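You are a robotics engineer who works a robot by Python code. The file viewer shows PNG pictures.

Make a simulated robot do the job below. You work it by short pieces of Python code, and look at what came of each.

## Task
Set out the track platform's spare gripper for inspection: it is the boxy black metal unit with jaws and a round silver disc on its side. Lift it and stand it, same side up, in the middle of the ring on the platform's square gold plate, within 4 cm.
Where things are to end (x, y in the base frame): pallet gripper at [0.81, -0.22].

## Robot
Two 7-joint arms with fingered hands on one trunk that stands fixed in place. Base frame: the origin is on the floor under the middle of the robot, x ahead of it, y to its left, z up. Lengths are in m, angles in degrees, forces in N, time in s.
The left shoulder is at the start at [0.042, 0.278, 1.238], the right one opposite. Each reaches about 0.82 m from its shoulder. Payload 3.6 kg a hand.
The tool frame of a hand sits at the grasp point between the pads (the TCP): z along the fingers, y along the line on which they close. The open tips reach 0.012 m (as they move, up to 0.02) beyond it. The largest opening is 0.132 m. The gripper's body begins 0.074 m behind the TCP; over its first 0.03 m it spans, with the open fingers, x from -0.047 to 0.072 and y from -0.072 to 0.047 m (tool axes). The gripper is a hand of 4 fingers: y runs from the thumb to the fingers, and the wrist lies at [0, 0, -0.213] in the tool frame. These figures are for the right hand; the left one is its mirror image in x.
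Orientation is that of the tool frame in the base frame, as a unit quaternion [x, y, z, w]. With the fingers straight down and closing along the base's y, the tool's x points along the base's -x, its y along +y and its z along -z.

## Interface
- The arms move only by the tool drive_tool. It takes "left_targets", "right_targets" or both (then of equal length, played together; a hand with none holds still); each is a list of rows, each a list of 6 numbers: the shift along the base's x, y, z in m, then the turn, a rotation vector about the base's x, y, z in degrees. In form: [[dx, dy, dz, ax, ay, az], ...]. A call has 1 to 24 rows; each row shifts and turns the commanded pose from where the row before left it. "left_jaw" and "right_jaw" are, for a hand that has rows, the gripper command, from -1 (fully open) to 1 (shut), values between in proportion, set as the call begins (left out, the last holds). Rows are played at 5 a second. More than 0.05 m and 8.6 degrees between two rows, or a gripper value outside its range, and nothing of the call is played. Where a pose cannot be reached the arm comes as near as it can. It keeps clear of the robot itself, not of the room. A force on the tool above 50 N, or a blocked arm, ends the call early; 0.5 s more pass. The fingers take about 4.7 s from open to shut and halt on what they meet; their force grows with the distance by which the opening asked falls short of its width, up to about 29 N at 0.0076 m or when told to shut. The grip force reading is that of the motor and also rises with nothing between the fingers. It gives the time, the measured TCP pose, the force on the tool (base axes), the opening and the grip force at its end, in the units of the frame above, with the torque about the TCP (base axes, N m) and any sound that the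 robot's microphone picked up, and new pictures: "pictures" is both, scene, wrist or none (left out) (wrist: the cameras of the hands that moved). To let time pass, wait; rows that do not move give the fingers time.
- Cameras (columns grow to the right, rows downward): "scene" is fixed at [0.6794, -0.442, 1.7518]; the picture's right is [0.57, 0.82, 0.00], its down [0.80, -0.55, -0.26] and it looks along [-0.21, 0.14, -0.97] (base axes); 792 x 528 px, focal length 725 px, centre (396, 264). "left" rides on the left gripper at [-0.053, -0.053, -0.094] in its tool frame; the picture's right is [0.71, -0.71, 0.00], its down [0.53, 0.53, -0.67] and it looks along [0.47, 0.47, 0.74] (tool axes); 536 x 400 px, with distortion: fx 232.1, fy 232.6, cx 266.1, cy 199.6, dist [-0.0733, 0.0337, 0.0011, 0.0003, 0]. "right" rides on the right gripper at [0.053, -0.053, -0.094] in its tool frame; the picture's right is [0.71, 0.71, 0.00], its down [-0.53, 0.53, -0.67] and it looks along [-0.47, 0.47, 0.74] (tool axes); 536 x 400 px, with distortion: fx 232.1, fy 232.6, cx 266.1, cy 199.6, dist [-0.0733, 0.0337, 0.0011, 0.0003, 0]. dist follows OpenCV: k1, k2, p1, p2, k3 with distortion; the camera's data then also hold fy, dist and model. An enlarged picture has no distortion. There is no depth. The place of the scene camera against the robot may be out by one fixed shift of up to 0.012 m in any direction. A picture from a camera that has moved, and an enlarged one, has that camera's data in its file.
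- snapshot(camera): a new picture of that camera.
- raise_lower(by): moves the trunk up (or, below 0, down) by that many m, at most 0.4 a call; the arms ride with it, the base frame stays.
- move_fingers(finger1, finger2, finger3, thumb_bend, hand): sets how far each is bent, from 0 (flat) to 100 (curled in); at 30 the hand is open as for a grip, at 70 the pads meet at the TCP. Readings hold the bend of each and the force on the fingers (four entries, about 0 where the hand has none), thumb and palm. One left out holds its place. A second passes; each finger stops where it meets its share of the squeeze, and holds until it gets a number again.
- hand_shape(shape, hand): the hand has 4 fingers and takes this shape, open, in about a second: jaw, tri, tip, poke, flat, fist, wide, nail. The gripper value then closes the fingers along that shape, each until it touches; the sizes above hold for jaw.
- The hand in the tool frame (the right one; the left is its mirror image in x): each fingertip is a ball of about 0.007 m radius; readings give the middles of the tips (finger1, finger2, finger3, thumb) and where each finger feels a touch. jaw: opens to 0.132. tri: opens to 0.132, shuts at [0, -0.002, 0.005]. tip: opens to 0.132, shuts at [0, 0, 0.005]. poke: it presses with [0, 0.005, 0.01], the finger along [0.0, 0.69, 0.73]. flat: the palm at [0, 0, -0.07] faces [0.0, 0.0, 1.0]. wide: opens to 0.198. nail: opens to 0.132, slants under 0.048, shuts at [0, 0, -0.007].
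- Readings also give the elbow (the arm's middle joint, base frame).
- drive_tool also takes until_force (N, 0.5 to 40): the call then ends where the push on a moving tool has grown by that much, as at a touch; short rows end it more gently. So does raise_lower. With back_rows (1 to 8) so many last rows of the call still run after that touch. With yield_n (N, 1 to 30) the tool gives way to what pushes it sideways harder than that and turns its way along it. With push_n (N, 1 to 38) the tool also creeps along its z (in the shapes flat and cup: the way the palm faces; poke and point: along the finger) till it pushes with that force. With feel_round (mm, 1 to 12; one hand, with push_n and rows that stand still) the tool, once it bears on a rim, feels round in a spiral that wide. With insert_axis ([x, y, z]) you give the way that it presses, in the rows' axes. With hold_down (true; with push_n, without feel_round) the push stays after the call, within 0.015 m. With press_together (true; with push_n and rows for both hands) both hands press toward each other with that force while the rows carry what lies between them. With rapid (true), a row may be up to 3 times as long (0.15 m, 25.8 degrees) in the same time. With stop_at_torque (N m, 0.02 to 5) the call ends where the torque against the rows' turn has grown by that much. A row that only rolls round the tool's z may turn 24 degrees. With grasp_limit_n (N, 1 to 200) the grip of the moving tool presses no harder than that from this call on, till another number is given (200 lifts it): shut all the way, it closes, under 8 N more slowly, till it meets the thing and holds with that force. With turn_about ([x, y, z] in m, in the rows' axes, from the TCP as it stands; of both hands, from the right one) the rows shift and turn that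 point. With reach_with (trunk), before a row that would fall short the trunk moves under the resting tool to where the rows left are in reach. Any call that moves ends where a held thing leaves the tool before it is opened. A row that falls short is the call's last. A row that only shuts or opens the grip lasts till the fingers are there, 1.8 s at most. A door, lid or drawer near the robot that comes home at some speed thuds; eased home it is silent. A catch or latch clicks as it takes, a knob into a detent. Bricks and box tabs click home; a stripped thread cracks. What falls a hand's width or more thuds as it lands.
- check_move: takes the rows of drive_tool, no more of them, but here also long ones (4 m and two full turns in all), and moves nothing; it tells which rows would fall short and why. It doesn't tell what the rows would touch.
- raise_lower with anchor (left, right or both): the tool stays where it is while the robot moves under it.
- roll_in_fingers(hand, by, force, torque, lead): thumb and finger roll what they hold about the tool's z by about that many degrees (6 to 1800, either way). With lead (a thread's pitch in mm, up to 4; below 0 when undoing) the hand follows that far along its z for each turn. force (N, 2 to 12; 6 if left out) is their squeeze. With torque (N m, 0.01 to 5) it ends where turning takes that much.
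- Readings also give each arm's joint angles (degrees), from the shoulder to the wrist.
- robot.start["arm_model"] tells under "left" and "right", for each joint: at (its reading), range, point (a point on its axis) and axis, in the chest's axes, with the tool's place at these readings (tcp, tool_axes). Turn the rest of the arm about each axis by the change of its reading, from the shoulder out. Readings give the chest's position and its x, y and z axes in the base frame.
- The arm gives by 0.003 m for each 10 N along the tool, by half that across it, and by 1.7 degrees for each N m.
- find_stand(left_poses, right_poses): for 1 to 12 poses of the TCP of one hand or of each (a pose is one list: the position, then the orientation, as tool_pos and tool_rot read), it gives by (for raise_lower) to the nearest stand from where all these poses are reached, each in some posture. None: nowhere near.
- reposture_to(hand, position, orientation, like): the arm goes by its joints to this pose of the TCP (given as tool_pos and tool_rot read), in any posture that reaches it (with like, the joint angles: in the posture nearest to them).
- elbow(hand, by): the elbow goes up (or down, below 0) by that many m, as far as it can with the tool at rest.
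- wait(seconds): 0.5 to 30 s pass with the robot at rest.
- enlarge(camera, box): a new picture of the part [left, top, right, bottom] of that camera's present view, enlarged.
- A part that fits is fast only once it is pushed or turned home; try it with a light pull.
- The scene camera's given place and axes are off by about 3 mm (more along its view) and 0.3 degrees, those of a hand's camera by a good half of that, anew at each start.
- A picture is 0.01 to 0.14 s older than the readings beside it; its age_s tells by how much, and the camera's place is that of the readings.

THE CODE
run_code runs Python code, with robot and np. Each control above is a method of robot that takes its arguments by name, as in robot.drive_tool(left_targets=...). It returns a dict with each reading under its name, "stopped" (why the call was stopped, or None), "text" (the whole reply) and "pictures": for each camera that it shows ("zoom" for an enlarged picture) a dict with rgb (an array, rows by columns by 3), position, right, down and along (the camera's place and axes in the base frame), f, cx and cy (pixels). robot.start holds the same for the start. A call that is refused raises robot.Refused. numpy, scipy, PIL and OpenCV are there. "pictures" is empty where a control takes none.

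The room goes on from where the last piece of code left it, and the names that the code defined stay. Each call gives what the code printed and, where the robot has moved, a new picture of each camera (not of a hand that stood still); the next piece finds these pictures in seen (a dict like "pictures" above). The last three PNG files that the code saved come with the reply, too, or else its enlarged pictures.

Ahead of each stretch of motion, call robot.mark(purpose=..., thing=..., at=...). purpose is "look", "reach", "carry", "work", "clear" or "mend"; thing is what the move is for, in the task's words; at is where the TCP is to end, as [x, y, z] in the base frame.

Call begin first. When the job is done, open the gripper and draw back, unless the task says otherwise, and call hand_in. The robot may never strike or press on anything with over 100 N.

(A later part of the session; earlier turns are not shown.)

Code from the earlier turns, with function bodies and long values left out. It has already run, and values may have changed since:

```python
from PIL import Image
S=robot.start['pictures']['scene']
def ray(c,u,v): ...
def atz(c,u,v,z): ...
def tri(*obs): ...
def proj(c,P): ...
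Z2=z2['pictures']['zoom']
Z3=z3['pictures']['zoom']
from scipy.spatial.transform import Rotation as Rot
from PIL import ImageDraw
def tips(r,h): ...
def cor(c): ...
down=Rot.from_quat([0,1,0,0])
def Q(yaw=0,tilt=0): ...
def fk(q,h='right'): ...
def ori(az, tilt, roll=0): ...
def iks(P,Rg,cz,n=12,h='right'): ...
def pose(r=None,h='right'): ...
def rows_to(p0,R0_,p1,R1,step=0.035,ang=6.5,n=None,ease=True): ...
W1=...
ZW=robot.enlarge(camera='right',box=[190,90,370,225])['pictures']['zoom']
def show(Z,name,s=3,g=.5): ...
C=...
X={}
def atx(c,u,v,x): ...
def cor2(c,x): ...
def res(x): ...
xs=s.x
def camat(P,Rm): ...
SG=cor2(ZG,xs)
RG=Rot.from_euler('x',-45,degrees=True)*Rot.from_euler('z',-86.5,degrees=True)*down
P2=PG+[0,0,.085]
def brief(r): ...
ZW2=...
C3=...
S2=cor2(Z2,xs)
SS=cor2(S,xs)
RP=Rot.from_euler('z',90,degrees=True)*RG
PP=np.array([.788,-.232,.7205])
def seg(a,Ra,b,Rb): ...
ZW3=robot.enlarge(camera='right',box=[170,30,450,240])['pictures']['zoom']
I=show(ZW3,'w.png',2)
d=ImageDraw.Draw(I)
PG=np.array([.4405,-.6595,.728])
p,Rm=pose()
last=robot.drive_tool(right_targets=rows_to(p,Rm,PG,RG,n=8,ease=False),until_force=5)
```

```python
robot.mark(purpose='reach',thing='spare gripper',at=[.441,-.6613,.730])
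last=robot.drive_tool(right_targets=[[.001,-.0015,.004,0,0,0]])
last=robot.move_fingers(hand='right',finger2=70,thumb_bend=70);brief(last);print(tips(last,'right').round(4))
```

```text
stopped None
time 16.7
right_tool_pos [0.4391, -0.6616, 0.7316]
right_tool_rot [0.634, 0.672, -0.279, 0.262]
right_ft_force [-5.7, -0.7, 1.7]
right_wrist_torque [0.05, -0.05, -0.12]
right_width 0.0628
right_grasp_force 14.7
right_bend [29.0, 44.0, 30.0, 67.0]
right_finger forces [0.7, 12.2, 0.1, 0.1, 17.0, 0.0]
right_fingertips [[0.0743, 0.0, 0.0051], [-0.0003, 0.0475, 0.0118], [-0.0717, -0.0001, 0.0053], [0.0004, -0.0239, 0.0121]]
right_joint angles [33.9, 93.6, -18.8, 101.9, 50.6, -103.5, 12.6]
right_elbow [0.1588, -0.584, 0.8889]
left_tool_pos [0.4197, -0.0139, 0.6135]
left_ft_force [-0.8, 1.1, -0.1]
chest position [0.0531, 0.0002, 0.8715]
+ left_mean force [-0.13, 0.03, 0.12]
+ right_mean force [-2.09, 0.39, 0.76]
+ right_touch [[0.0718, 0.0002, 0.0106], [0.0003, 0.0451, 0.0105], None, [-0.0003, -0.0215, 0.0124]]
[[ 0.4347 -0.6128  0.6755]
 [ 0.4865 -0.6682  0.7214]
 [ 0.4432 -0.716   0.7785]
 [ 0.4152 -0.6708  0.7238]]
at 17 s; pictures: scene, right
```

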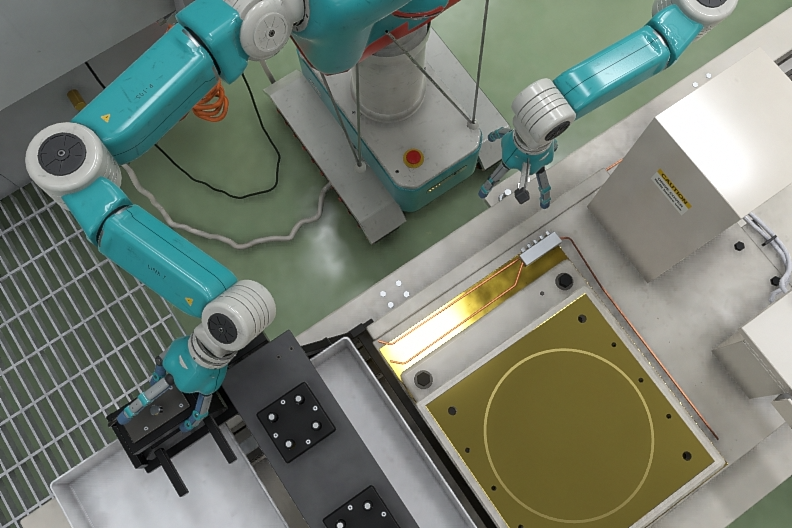

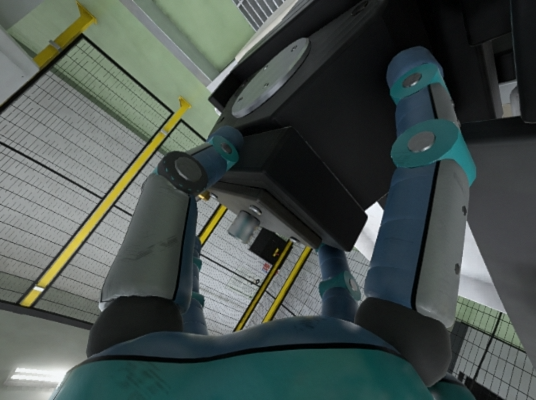

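```python
last=robot.wait(seconds=0.5);brief(last);print(tips(last,'right').round(4))
ZW4=robot.enlarge(camera='right',box=[130,0,450,270])['pictures']['zoom']
I=show(ZW4,'w.png',3);d=ImageDraw.Draw(I)
for k in X:
    u,v=3*proj(ZW4,X[k]);d.ellipse([u-4,v-4,u+4,v+4],outline='red',width=2);d.text((u+6,v),k,fill='red')
I.save('w.png')
ZG4=robot.enlarge(camera='scene',box=[95,345,260,500])['pictures']['zoom'];show(ZG4,'g.png',2)
```

```text
stopped None
time 17.2
right_tool_pos [0.4392, -0.6618, 0.7313]
right_tool_rot [0.635, 0.671, -0.279, 0.262]
right_ft_force [-4.8, 0.4, 1.1]
right_wrist_torque [0.04, -0.06, -0.06]
right_width 0.0617
right_grasp_force 16.7
right_bend [29.0, 41.0, 30.0, 68.0]
right_finger forces [1.3, 14.1, 0.0, 0.0, 18.9, 0.0]
right_fingertips [[0.0743, 0.0, 0.0051], [0.0001, 0.0527, 0.0106], [-0.0717, -0.0001, 0.0053], [0.0001, -0.0197, 0.0112]]
right_joint angles [33.7, 93.6, -18.7, 101.8, 50.7, -103.3, 12.7]
right_elbow [0.1578, -0.585, 0.8872]
left_tool_pos [0.4197, -0.0139, 0.6135]
left_ft_force [-0.1, 0.1, 0.3]
chest position [0.0532, 0.0002, 0.8715]
+ left_mean force [-0.3, -0.26, 0.12]
+ right_mean force [-4.45, -0.13, 0.87]
+ right_touch [[0.072, -0.0005, 0.0097], [0.0001, 0.0489, 0.0112], None, [0.0004, -0.016, 0.0108]]
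[[ 0.435  -0.613   0.6752]
 [ 0.4918 -0.6672  0.7215]
 [ 0.4431 -0.7162  0.7782]
 [ 0.4195 -0.6704  0.7241]]
at 17 s; pictures: scene, w.png, g.png
```

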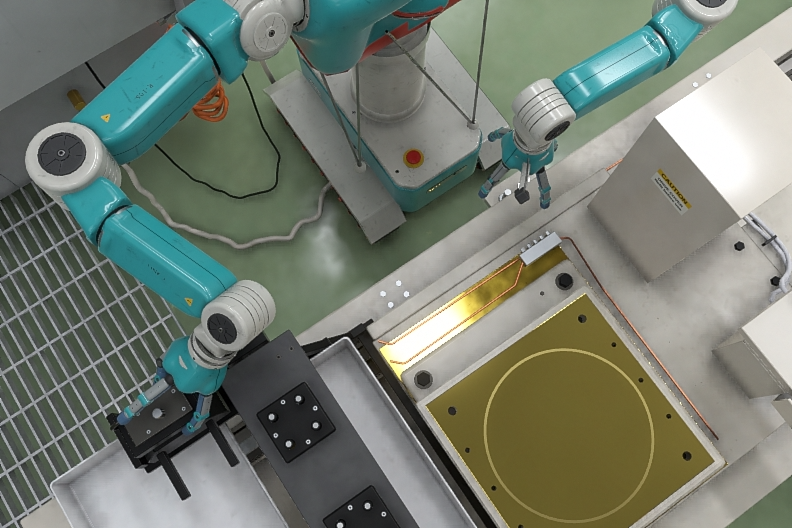

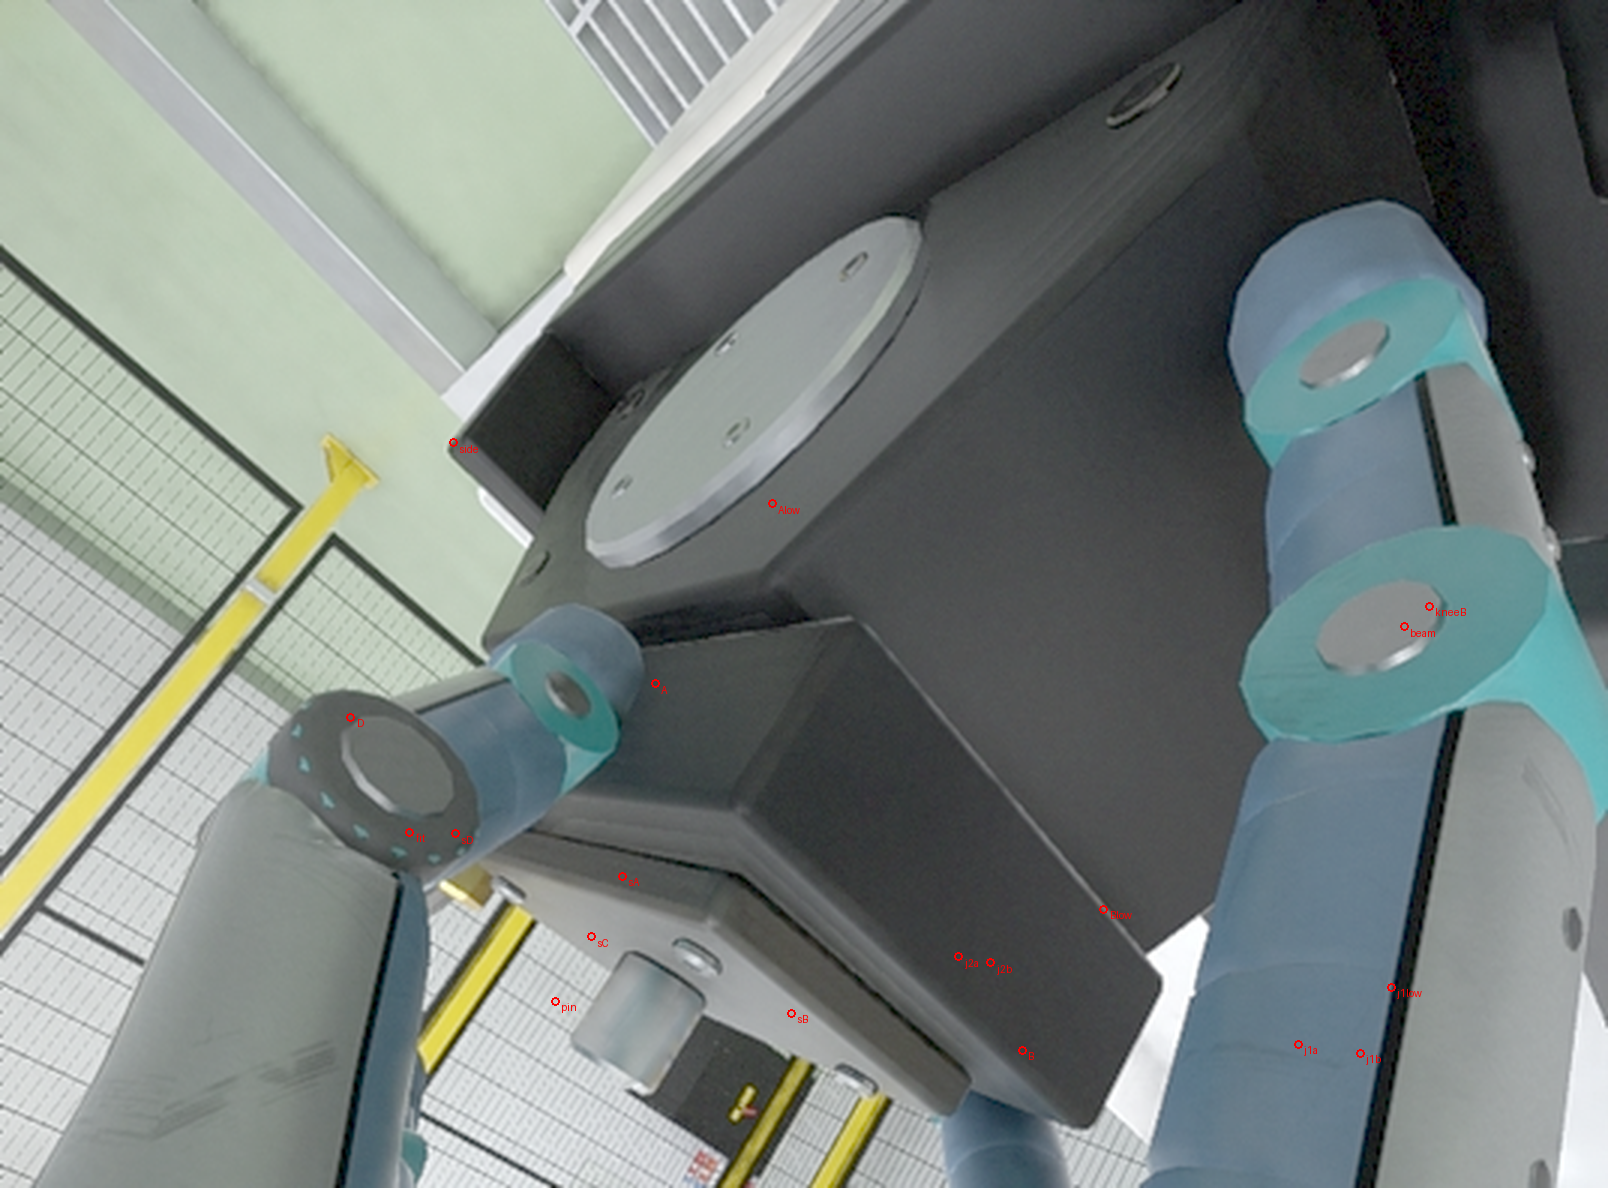

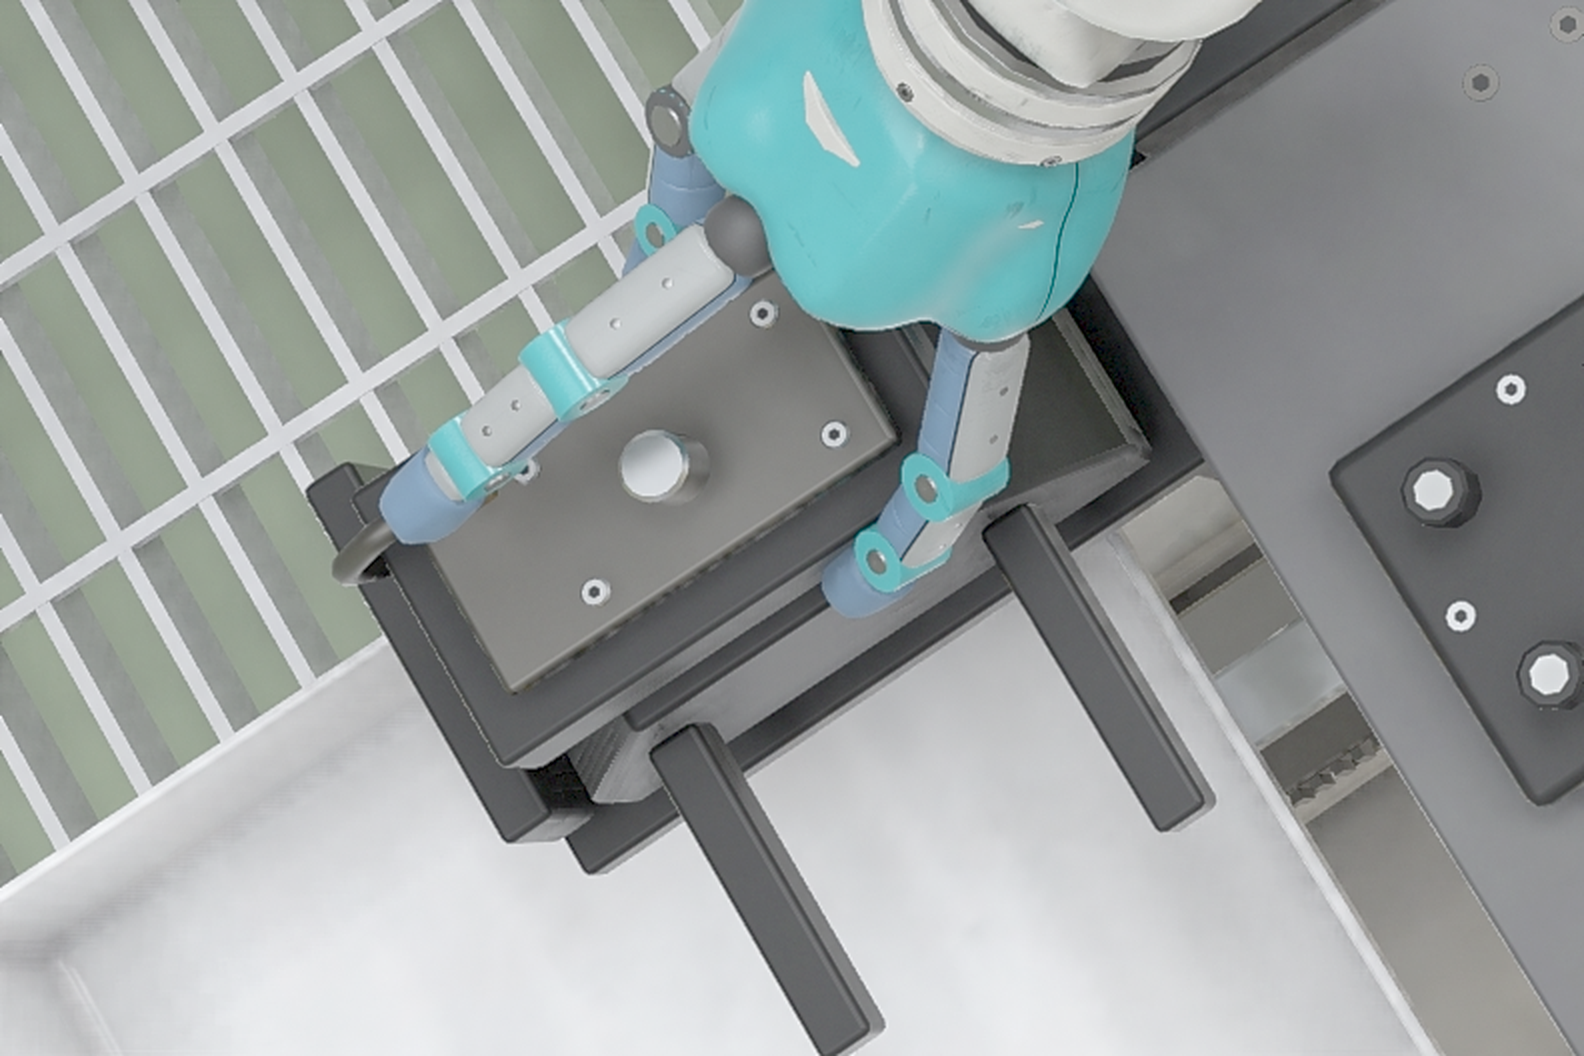

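```python
p,Rm=pose();Pgr=p.copy();Rgr=Rm
robot.mark(purpose='carry',thing='spare gripper',at=[.788,-.245,.723])
last=robot.drive_tool(right_targets=[[0,0,.003,0,0,0],[0,0,.005,0,0,0],[0,0,.006,0,0,0],[0,0,.006,0,0,0],[0,0,.005,0,0,0]]);brief(last);print(tips(last,'right').round(4))
ZW5=robot.enlarge(camera='right',box=[130,0,450,270])['pictures']['zoom'];show(ZW5,'w.png',3)
```

```text
stopped stopped in row 5 (right hand): the held thing left the tool; the commanded pose is now the measured one
time 19.1
right_tool_pos [0.4427, -0.6617, 0.7593]
right_tool_rot [0.633, 0.672, -0.276, 0.267]
right_ft_force [-0.1, -1.6, -0.1]
right_wrist_torque [0.01, -0.01, 0.03]
right_width 0.0583
right_grasp_force 0.1
right_bend [30.0, 58.0, 30.0, 70.0]
right_finger forces [0.1, 0.1, 0.0, 0.0, 0.0, 0.0]
right_fingertips [[0.0723, -0.0004, 0.0051], [-0.0001, 0.0241, 0.009], [-0.0717, -0.0001, 0.0053], [0.0002, -0.0065, 0.0056]]
right_joint angles [36.2, 95.2, -17.4, 101.6, 52.0, -105.1, 10.3]
right_elbow [0.1596, -0.5817, 0.9014]
left_tool_pos [0.4198, -0.014, 0.6134]
left_ft_force [-0.9, 0.4, -0.2]
chest position [0.0536, 0.0002, 0.8715]
+ right joints allow a turn about the tool's z of [170.0, -180.0]
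+ stopped in row 5 (right hand) the held thing left the tool; the commanded pose is now the measured one
[[ 0.4383 -0.6145  0.7045]
 [ 0.4669 -0.667   0.7522]
 [ 0.4467 -0.7159  0.8064]
 [ 0.4363 -0.6658  0.7554]]
at 19 s; pictures: scene, right, w.png
```

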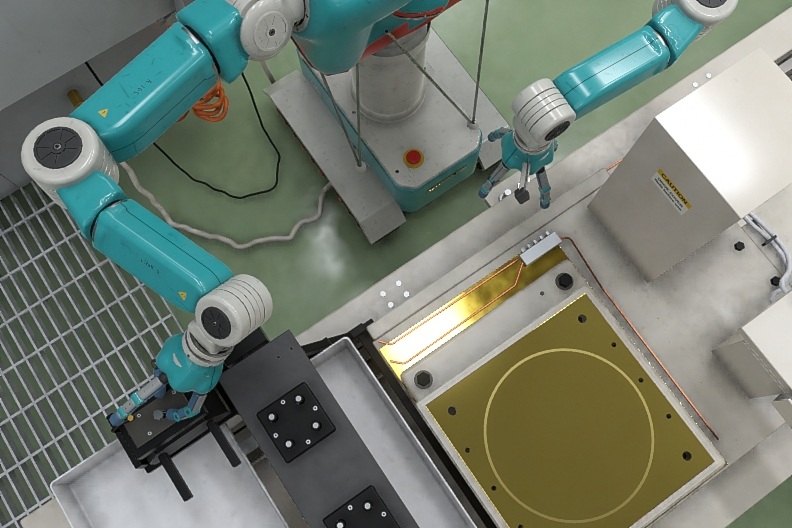

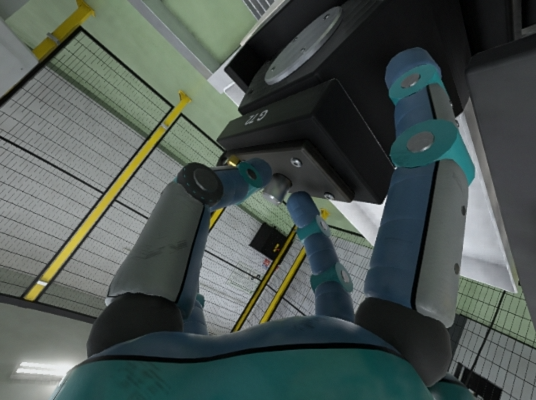

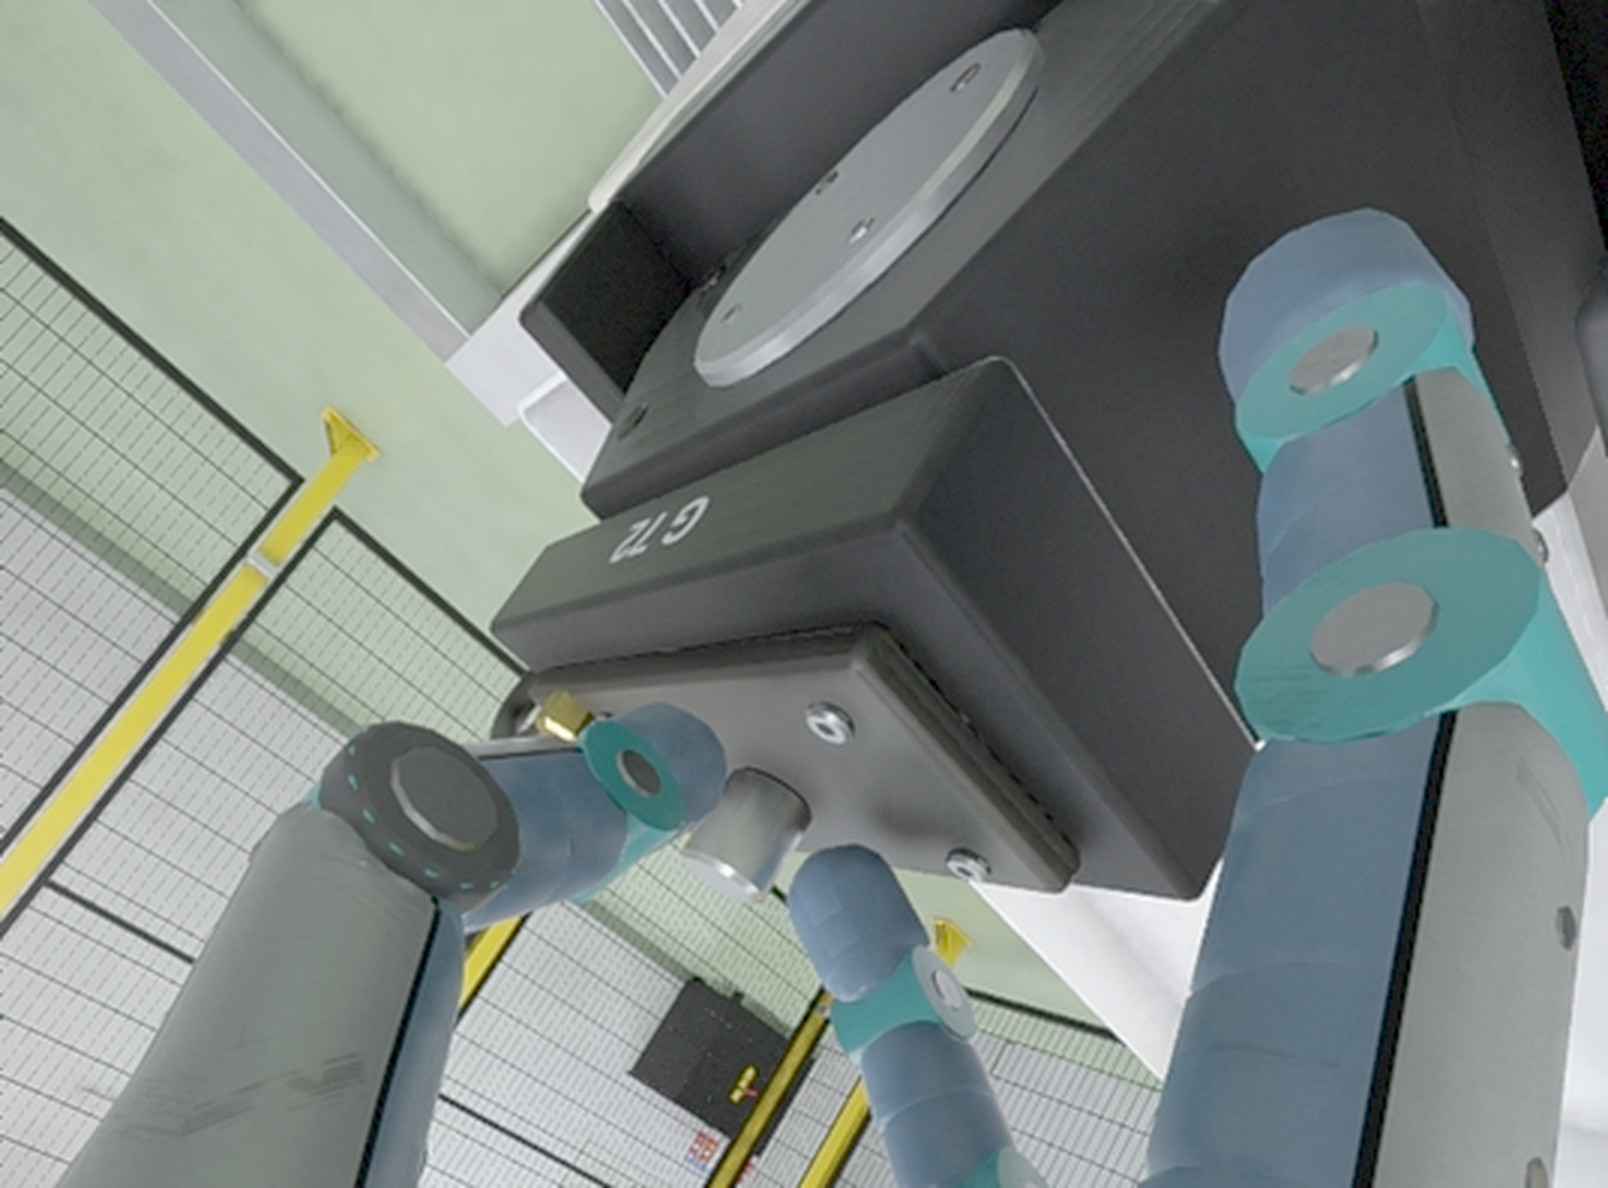

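```python
ZG5=robot.enlarge(camera='scene',box=[95,355,260,510])['pictures']['zoom'];show(ZG5,'g.png',2)
p,Rm=pose()
def ori2(t,yaw=0): return Rot.from_euler('y',-t,degrees=True)*Rot.from_euler('z',yaw,degrees=True)*down
for t in (0,10,20,25,30,35):
    Rt=ori2(t);tgt=np.array([.85,-.22,.72]);mid=np.array([.62,-.25,.80])
    r=robot.check_move(right_targets=[[0,0,.08,0,0,0],seg(p+[0,0,.08],Rm,mid,Rt),seg(mid,Rt,tgt,Rt)])
    print(t,r['text'])
for t in (20,25,30,35):
    print(t,[(x,robot.find_stand(right_poses=[[x,-0.22,0.715]+ori2(t).as_quat().tolist()])['by']) for x in (.73,.75,.77,.79,.81)])
```

```text
0 right hand would fall short: row 3 (row 3: the arm is stretched; short by 0.169 m and 0.0 degrees; no clear posture reaches the last pose from here; with reach_with the robot looks for a place from which the rows are in reach)
right fingertips at the last pose, as now bent (base frame): [[0.777, -0.22, 0.714], [0.85, -0.196, 0.71], [0.922, -0.22, 0.714], [0.85, -0.226, 0.714]]
10 right hand would fall short: row 3 (row 3: the arm is stretched; short by 0.128 m and 0.0 degrees; no clear posture reaches the last pose from here; with reach_with the robot looks for a place from which the rows are in reach)
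right fingertips at the last pose, as now bent (base frame): [[0.779, -0.22, 0.702], [0.851, -0.196, 0.71], [0.922, -0.22, 0.727], [0.851, -0.226, 0.714]]
20 right hand would fall short: row 3 (row 3: the arm is stretched; short by 0.086 m and 0.0 degrees; no clear posture reaches the last pose from here; with reach_with the robot looks for a place from which the rows are in reach)
right fingertips at the last pose, as now bent (base frame): [[0.783, -0.22, 0.69], [0.853, -0.196, 0.711], [0.919, -0.22, 0.739], [0.852, -0.226, 0.715]]
25 right hand would fall short: row 3 (row 3: the arm is stretched; short by 0.068 m and 0.0 degrees; no clear posture reaches the last pose from here; with reach_with the robot looks for a place from which the rows are in reach)
right fingertips at the last pose, as now bent (base frame): [[0.786, -0.22, 0.684], [0.854, -0.196, 0.711], [0.917, -0.22, 0.745], [0.852, -0.226, 0.715]]
30 right hand would fall short: row 3 (row 3: the arm is stretched; short by 0.049 m and 0.0 degrees; no clear posture reaches the last pose from here; with reach_with the robot looks for a place from which the rows are in reach)
right fingertips at the last pose, as now bent (base frame): [[0.789, -0.22, 0.679], [0.854, -0.196, 0.712], [0.915, -0.22, 0.751], [0.852, -0.226, 0.715]]
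35 right hand would fall short: row 3 (row 3: the arm is stretched; short by 0.032 m and 0.0 degrees; no clear posture reaches the last pose from here; with reach_with the robot looks for a place from which the rows are in reach)
right fingertips at the last pose, as now bent (base frame): [[0.793, -0.22, 0.673], [0.855, -0.196, 0.712], [0.912, -0.22, 0.757], [0.853, -0.226, 0.715]]
20 [(0.73, -0.1), (0.75, None), (0.77, None), (0.79, None), (0.81, None)]
25 [(0.73, -0.1), (0.75, -0.1), (0.77, None), (0.79, None), (0.81, None)]
30 [(0.73, -0.1), (0.75, -0.1), (0.77, -0.1), (0.79, None), (0.81, None)]
35 [(0.73, -0.1), (0.75, -0.1), (0.77, -0.1), (0.79, -0.1), (0.81, None)]
at 19 s; pictures: scene, g.png
```

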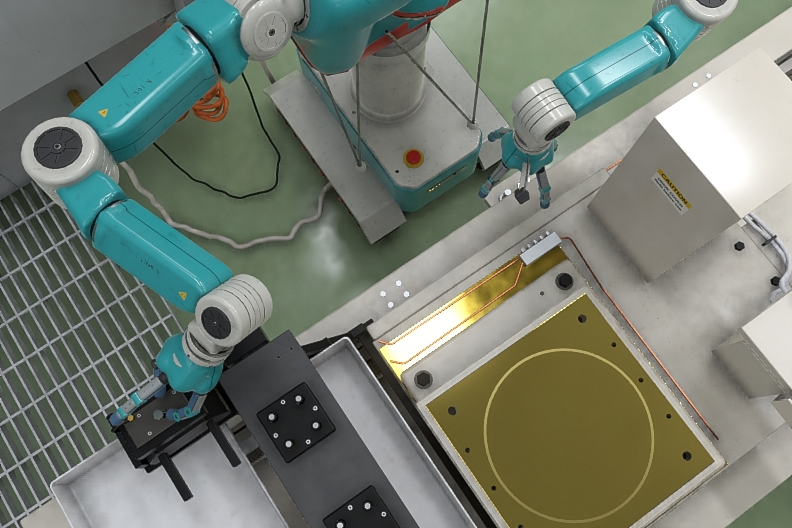

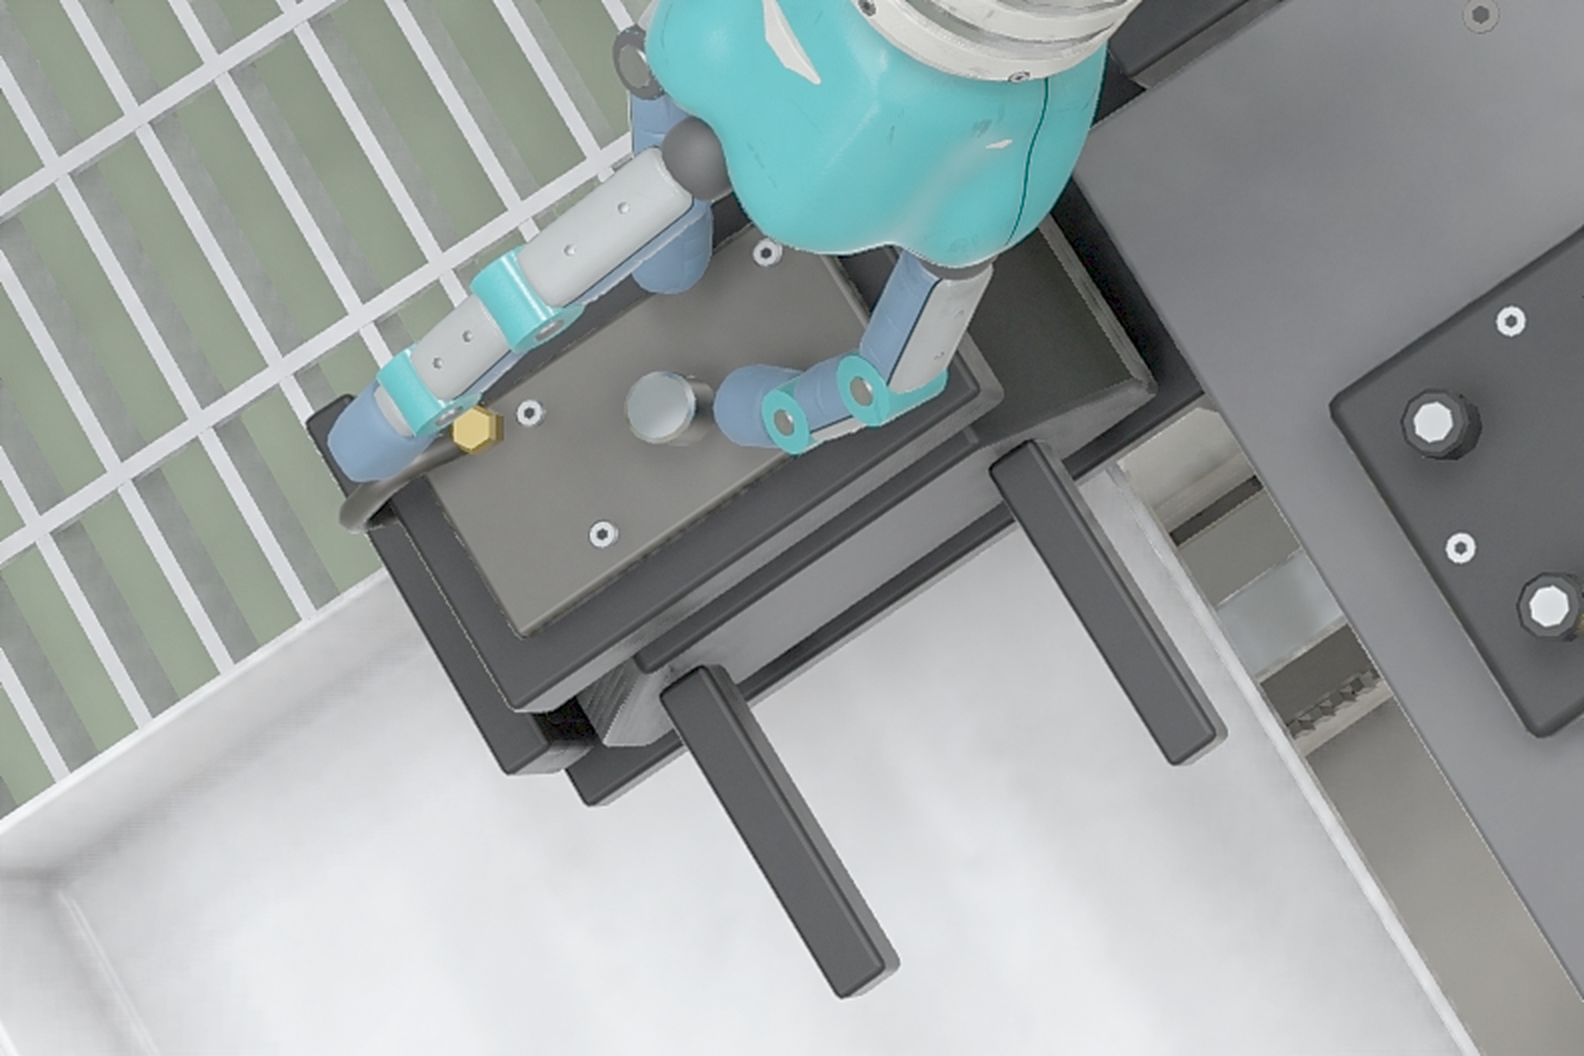

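```python
SG5=cor2(ZG5,xs)
for k,uv in dict(pin=(660,407),sA=(767,252),sD=(530,412),sC=(602,534),j1a=(1178,764),j2a=(845,997)).items():
    print(k,(atz(SG5,uv[0]/2,uv[1]/2,X[k][2])-X[k]).round(4))
def lim(f,lo,hi):
    b=None
    for i in range(7):
        m=(lo+hi)/2;r=f(m)
        if r is None: hi=m
        else: lo=m;b=r
    return round(lo,4),b
for t in (10,15,20,25,30):
    print(t,lim(lambda x:robot.find_stand(right_poses=[[x,-0.23,0.71]+ori2(t,45).as_quat().tolist()])['by'],.66,.84))
for z in (.7,.78,.86):
    print('horizontal x',z,lim(lambda x:robot.find_stand(right_poses=[[x,-0.278,z]+ori2(90,45).as_quat().tolist()])['by'],.8,1.0))
Ry=Rot.from_euler('z',-90,degrees=True)*ori2(90,45)
print('horizontal y',lim(lambda y:robot.find_stand(right_poses=[[.10,-y,.87]+Ry.as_quat().tolist()])['by'],.95,1.15))
print(fk(np.array(last['right_joint angles']))[2]@np.array(last['chest axes'])+last['chest position'])
```

```text
pin [ 0.0133 -0.0004 -0.    ]
sA [ 0.0127 -0.0005  0.    ]
sD [ 0.0135 -0.0001 -0.    ]
sC [ 0.0134 -0.0002  0.    ]
j1a [0.0136 0.0007 0.    ]
j2a [0.014  0.0011 0.    ]
10 (0.6966, -0.1)
15 (0.7163, -0.1)
20 (0.7359, -0.1)
25 (0.7556, -0.1)
30 (0.7739, -0.1)
horizontal x 0.7 (0.8953, -0.1)
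horizontal x 0.78 (0.8984, -0.1)
horizontal x 0.86 (0.8906, -0.1)
horizontal y (1.0672, 0.0)
[[ 0.0723937  -0.21429825  0.8681867 ]
 [ 0.08484092 -0.28122708  0.86883485]
 [ 0.09904699 -0.37327592  0.8776907 ]
 [ 0.16078255 -0.58361439  0.89971176]
 [ 0.25708723 -0.57848672  0.90551501]
 [ 0.44040532 -0.50980721  0.91148993]
 [ 0.44097651 -0.54891486  0.8728182 ]]
at 19 s; pictures: scene
```

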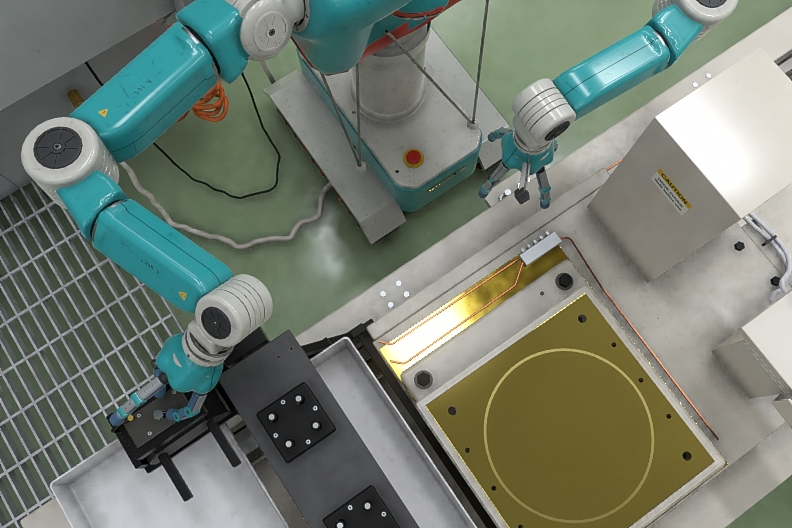

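```python
def crop(Z,box,s,g=.5):
    im=(255*(Z['rgb']/255.)**g).astype(np.uint8);I=Image.fromarray(im).crop(box);return I.resize((I.width*s,I.height*s),Image.LANCZOS)
# hose centre line, assumed in a plane x = const
views={'ZW':(ZW,3,[(300,580),(250,585),(218,578),(208,550),(225,518),(262,505)]),'ZW2':(ZW2,3,[(500,428),(470,455),(447,465),(442,440),(470,395)]),'SG':(SG,2,[(415,452),(380,468),(340,500),(318,527),(345,528)])}
for x in (.422,.425,.428):
    for n,(c,s,pp) in views.items(): print(x,n,[atx(c,u/s,v/s,x)[1:].tolist() for u,v in pp])
print([atz(SG,u/2,v/2,.742).round(4).tolist() for u,v in views['SG'][2]])
print('C',atz(SG,478/2,718/2,.733),atz(ZW2,692/3,607/3,.733))
```

```text
0.422 ZW [[-0.7171, 0.7515], [-0.723, 0.7566], [-0.7291, 0.7579], [-0.7372, 0.7528], [-0.7426, 0.7443], [-0.7403, 0.7381]]
0.422 ZW2 [[-0.7092, 0.7579], [-0.7133, 0.7614], [-0.7202, 0.7612], [-0.7317, 0.753], [-0.7348, 0.7428]]
0.422 SG [[-0.7295, 0.7297], [-0.7356, 0.7345], [-0.7465, 0.7305], [-0.7554, 0.7218], [-0.7548, 0.7087]]
0.425 ZW [[-0.7214, 0.7483], [-0.7274, 0.7536], [-0.7336, 0.7548], [-0.7418, 0.7496], [-0.7473, 0.7409], [-0.745, 0.7346]]
0.425 ZW2 [[-0.721, 0.7508], [-0.7255, 0.7547], [-0.7329, 0.7545], [-0.7454, 0.7455], [-0.7487, 0.7345]]
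0.425 SG [[-0.7263, 0.7414], [-0.7323, 0.7461], [-0.7431, 0.7422], [-0.7519, 0.7336], [-0.7513, 0.7206]]
0.428 ZW [[-0.7256, 0.7451], [-0.7318, 0.7505], [-0.7381, 0.7517], [-0.7465, 0.7465], [-0.7521, 0.7376], [-0.7497, 0.7312]]
0.428 ZW2 [[-0.7329, 0.7438], [-0.7377, 0.7479], [-0.7456, 0.7477], [-0.759, 0.7381], [-0.7626, 0.7263]]
0.428 SG [[-0.7231, 0.7531], [-0.729, 0.7578], [-0.7397, 0.7539], [-0.7484, 0.7454], [-0.7478, 0.7325]]
[[0.4251, -0.7261, 0.742], [0.4239, -0.7335, 0.742], [0.4249, -0.7432, 0.742], [0.4271, -0.7494, 0.742], [0.4304, -0.745, 0.742]]
C [ 0.47615116 -0.7436625   0.733     ] [ 0.47658971 -0.74285657  0.733     ]
at 19 s; pictures: none, as the robot has not moved
```

```python
last=robot.wait(seconds=0.5);brief(last)
```

```text
stopped None
time 19.6
right_tool_pos [0.4441, -0.661, 0.7584]
right_tool_rot [0.633, 0.672, -0.277, 0.267]
right_ft_force [0.4, -0.1, 0.0]
right_wrist_torque [-0.01, 0.0, 0.01]
right_width 0.0583
right_grasp_force 0.0
right_bend [30.0, 60.0, 30.0, 70.0]
right_finger forces [0.0, 0.0, 0.0, 0.0, 0.0, 0.0]
right_fingertips [[0.0723, -0.0004, 0.0051], [0.0, 0.0223, 0.0087], [-0.0717, -0.0001, 0.0053], [0.0002, -0.0065, 0.0056]]
right_joint angles [36.3, 95.0, -17.6, 101.5, 51.9, -105.2, 10.2]
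right_elbow [0.159, -0.5826, 0.8969]
left_tool_pos [0.4199, -0.014, 0.6133]
left_ft_force [0.9, -0.1, 1.0]
chest position [0.0536, 0.0002, 0.8715]
+ left_mean force [0.04, 0.24, 0.06]
+ right_mean force [-0.26, 0.31, 0.38]
at 20 s; pictures: scene
```

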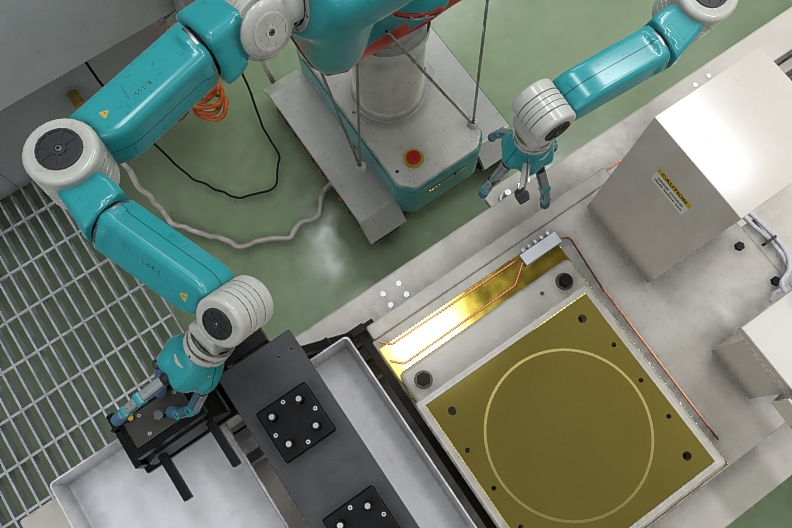

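```python
RG2=Rot.from_euler('x',-33,degrees=True)*Rot.from_euler('z',-86.5,degrees=True)*down
PG2=np.array([.4415,-.678,.7305])
robot.mark(purpose='mend',thing='spare gripper',at=PG2.tolist())
p,Rm=pose()
last=robot.drive_tool(right_targets=rows_to(p,Rm,[.4415,-.667,.775],RG2,n=3))
last=robot.hand_shape(shape='tip',hand='right');brief(last)
print((PG2+RG2.apply(np.array(last['right_fingertips']))).round(4))
```

```text
stopped None
time 21.6
right_tool_pos [0.441, -0.6678, 0.7756]
right_tool_rot [0.656, 0.699, -0.206, 0.196]
right_ft_force [-0.9, 0.7, 0.3]
right_wrist_torque [0.02, -0.02, -0.03]
right_width 0.1248
right_grasp_force 0.1
right_bend [9.0, 31.0, 8.0, 32.0]
right_finger forces [0.0, 0.0, 0.0, 0.0, 0.1, 0.0]
right_fingertips [[0.0928, -0.0002, -0.0073], [-0.0003, 0.0704, 0.0062], [-0.0923, -0.0004, -0.0053], [-0.0003, -0.0709, 0.0062]]
right_joint angles [35.2, 97.6, -11.5, 93.6, 64.9, -102.7, 2.8]
right_elbow [0.1532, -0.585, 0.9163]
left_tool_pos [0.4199, -0.014, 0.6133]
left_ft_force [-0.2, 0.1, 0.3]
chest position [0.0536, 0.0002, 0.8715]
[[ 0.4356 -0.5964  0.6862]
 [ 0.5118 -0.678   0.7231]
 [ 0.4467 -0.7524  0.7851]
 [ 0.3708 -0.6853  0.7278]]
at 22 s; pictures: scene, right
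```

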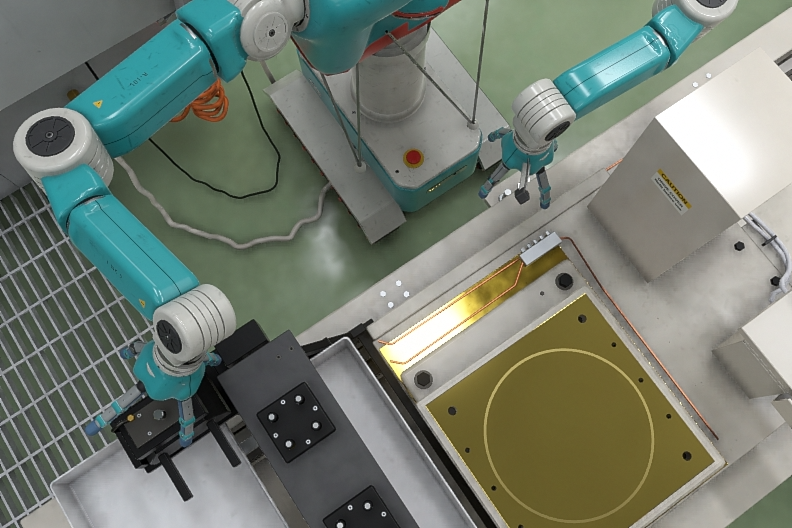

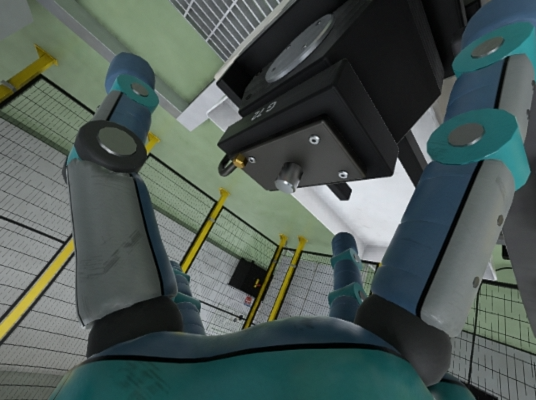

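```python
p,Rm=pose()
mid=np.array([PG2[0],PG2[1],.752])
last=robot.drive_tool(right_targets=rows_to(p,Rm,mid,RG2,n=3)+rows_to(mid,RG2,PG2,RG2,n=3),until_force=5);brief(last);print(tips(last,'right').round(4))
if last['stopped'] is None and abs(last['right_tool_pos'][2]-PG2[2])<.002:
    last=robot.drive_tool(right_targets=[[0]*6],right_jaw=1);brief(last);print(tips(last,'right').round(4))
```

```text
stopped None
time 23.9
right_tool_pos [0.4396, -0.6779, 0.73]
right_tool_rot [0.658, 0.698, -0.208, 0.193]
right_ft_force [0.1, -0.4, -0.9]
right_wrist_torque [-0.01, -0.02, 0.03]
right_width 0.132
right_grasp_force 0.1
right_bend [6.0, 30.0, 5.0, 30.0]
right_finger forces [0.0, 0.0, 0.1, 0.0, 0.0, 0.0]
right_fingertips [[0.0948, 0.0006, -0.0085], [0.0002, 0.0723, 0.006], [-0.0965, 0.0002, -0.0105], [0.0004, -0.073, 0.0047]]
right_joint angles [30.6, 95.3, -12.8, 92.8, 62.7, -97.6, 4.4]
right_elbow [0.1502, -0.5846, 0.8997]
left_tool_pos [0.4199, -0.014, 0.6133]
left_ft_force [-0.8, 0.4, -0.6]
chest position [0.0536, 0.0001, 0.8715]
+ right joints allow a turn about the tool's z of [180.0, -180.0]
[[ 0.4345 -0.5938  0.6857]
 [ 0.5117 -0.6775  0.7222]
 [ 0.4457 -0.753   0.7912]
 [ 0.3667 -0.6836  0.7285]]
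stopped None
time 27.6
right_tool_pos [0.4405, -0.6777, 0.7293]
right_tool_rot [0.658, 0.698, -0.209, 0.192]
right_ft_force [0.4, 2.7, 0.0]
right_wrist_torque [0.04, 0.07, 0.02]
right_width 0.0612
right_grasp_force 29.1
right_bend [21.0, 51.0, 21.0, 52.0]
right_finger forces [0.0, 27.8, 0.1, 0.0, 26.9, 0.0]
right_fingertips [[0.0811, 0.0003, 0.0016], [-0.0004, 0.0375, 0.0048], [-0.0808, -0.0011, 0.001], [0.0003, -0.0328, 0.0043]]
right_joint angles [30.7, 95.2, -12.9, 92.7, 62.7, -97.7, 4.3]
right_elbow [0.1542, -0.5882, 0.897]
left_tool_pos [0.42, -0.014, 0.6133]
left_ft_force [0.8, -0.6, 0.5]
chest position [0.0538, 0.0001, 0.8715]
+ left_mean force [-0.04, 0.02, -0.04]
+ right_mean force [0.74, 0.2, 0.06]
+ right_touch [None, [-0.0001, 0.0357, 0.0048], None, [-0.0001, -0.0299, 0.0039]]
+ right joints allow a turn about the tool's z of [180.0, -180.0]
[[ 0.4358 -0.6106  0.6839]
 [ 0.4779 -0.6789  0.724 ]
 [ 0.4443 -0.746   0.7724]
 [ 0.4077 -0.6813  0.7268]]
at 28 s; pictures: scene, right
```

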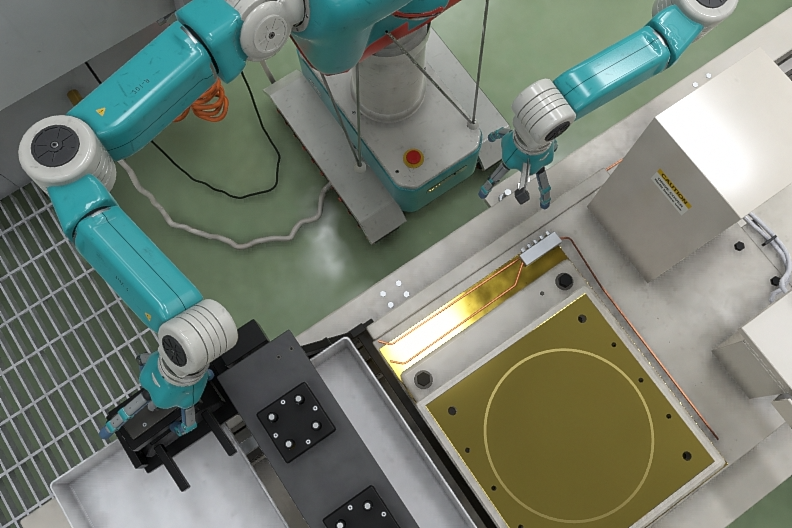

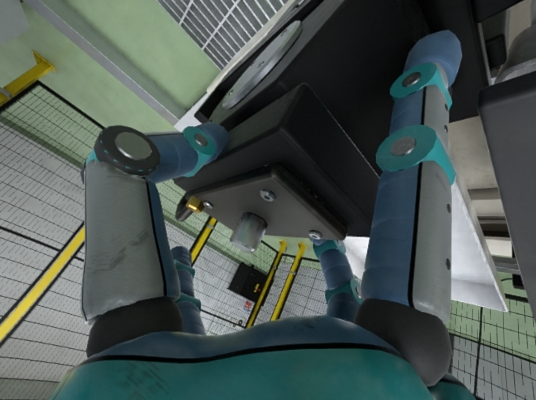

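```python
BX=[150,60,390,270]
A0=robot.enlarge(camera='right',box=BX)['pictures']['zoom']
ZG6=robot.enlarge(camera='scene',box=[95,345,260,500])['pictures']['zoom'];show(ZG6,'g.png',2)
Pgr,Rgr=pose()
robot.mark(purpose='carry',thing='spare gripper',at=[.80,-.235,.722])
last=robot.drive_tool(right_targets=[[0,0,.002,0,0,0]]*5+[[0]*6]*2);brief(last);print(tips(last,'right').round(4))
A1=robot.enlarge(camera='right',box=BX)['pictures']['zoom']
def pair(a,b,name='p.png'):
    im=np.hstack([a['rgb'],b['rgb']]);im=(255*(im/255.)**.5).astype(np.uint8);Image.fromarray(im).resize((int(im.shape[1]*1.6),int(im.shape[0]*1.6)),Image.LANCZOS).save(name)
pair(A0,A1)
```

```text
stopped None
time 29.1
right_tool_pos [0.4404, -0.6796, 0.7349]
right_tool_rot [0.658, 0.699, -0.207, 0.19]
right_ft_force [0.5, 0.6, -15.2]
right_wrist_torque [0.05, 0.06, -0.01]
right_width 0.0613
right_grasp_force 29.3
right_bend [21.0, 51.0, 24.0, 52.0]
right_finger forces [0.0, 26.3, 0.0, 0.1, 26.0, 0.0]
right_fingertips [[0.08, 0.0004, 0.0021], [-0.0004, 0.0375, 0.0048], [-0.079, 0.0003, 0.0027], [0.0003, -0.0328, 0.0043]]
right_joint angles [31.5, 95.5, -12.7, 92.3, 63.0, -98.3, 3.6]
right_elbow [0.1517, -0.5844, 0.9002]
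left_tool_pos [0.4173, -0.0138, 0.613]
left_ft_force [-0.2, -0.6, -0.2]
chest position [0.0536, -0.0017, 0.8728]
+ left_mean force [-0.06, 0.15, 0.53]
+ right_mean force [-0.06, -0.08, -15.62]
+ right_touch [None, [0.0, 0.0353, 0.0046], None, [0.0003, -0.0299, 0.004]]
+ right joints allow a turn about the tool's z of [180.0, -180.0]
[[ 0.4358 -0.6134  0.6901]
 [ 0.4778 -0.6807  0.7296]
 [ 0.4456 -0.7475  0.7751]
 [ 0.4076 -0.6833  0.7324]]
at 29 s; pictures: scene, right, g.png, p.png
```

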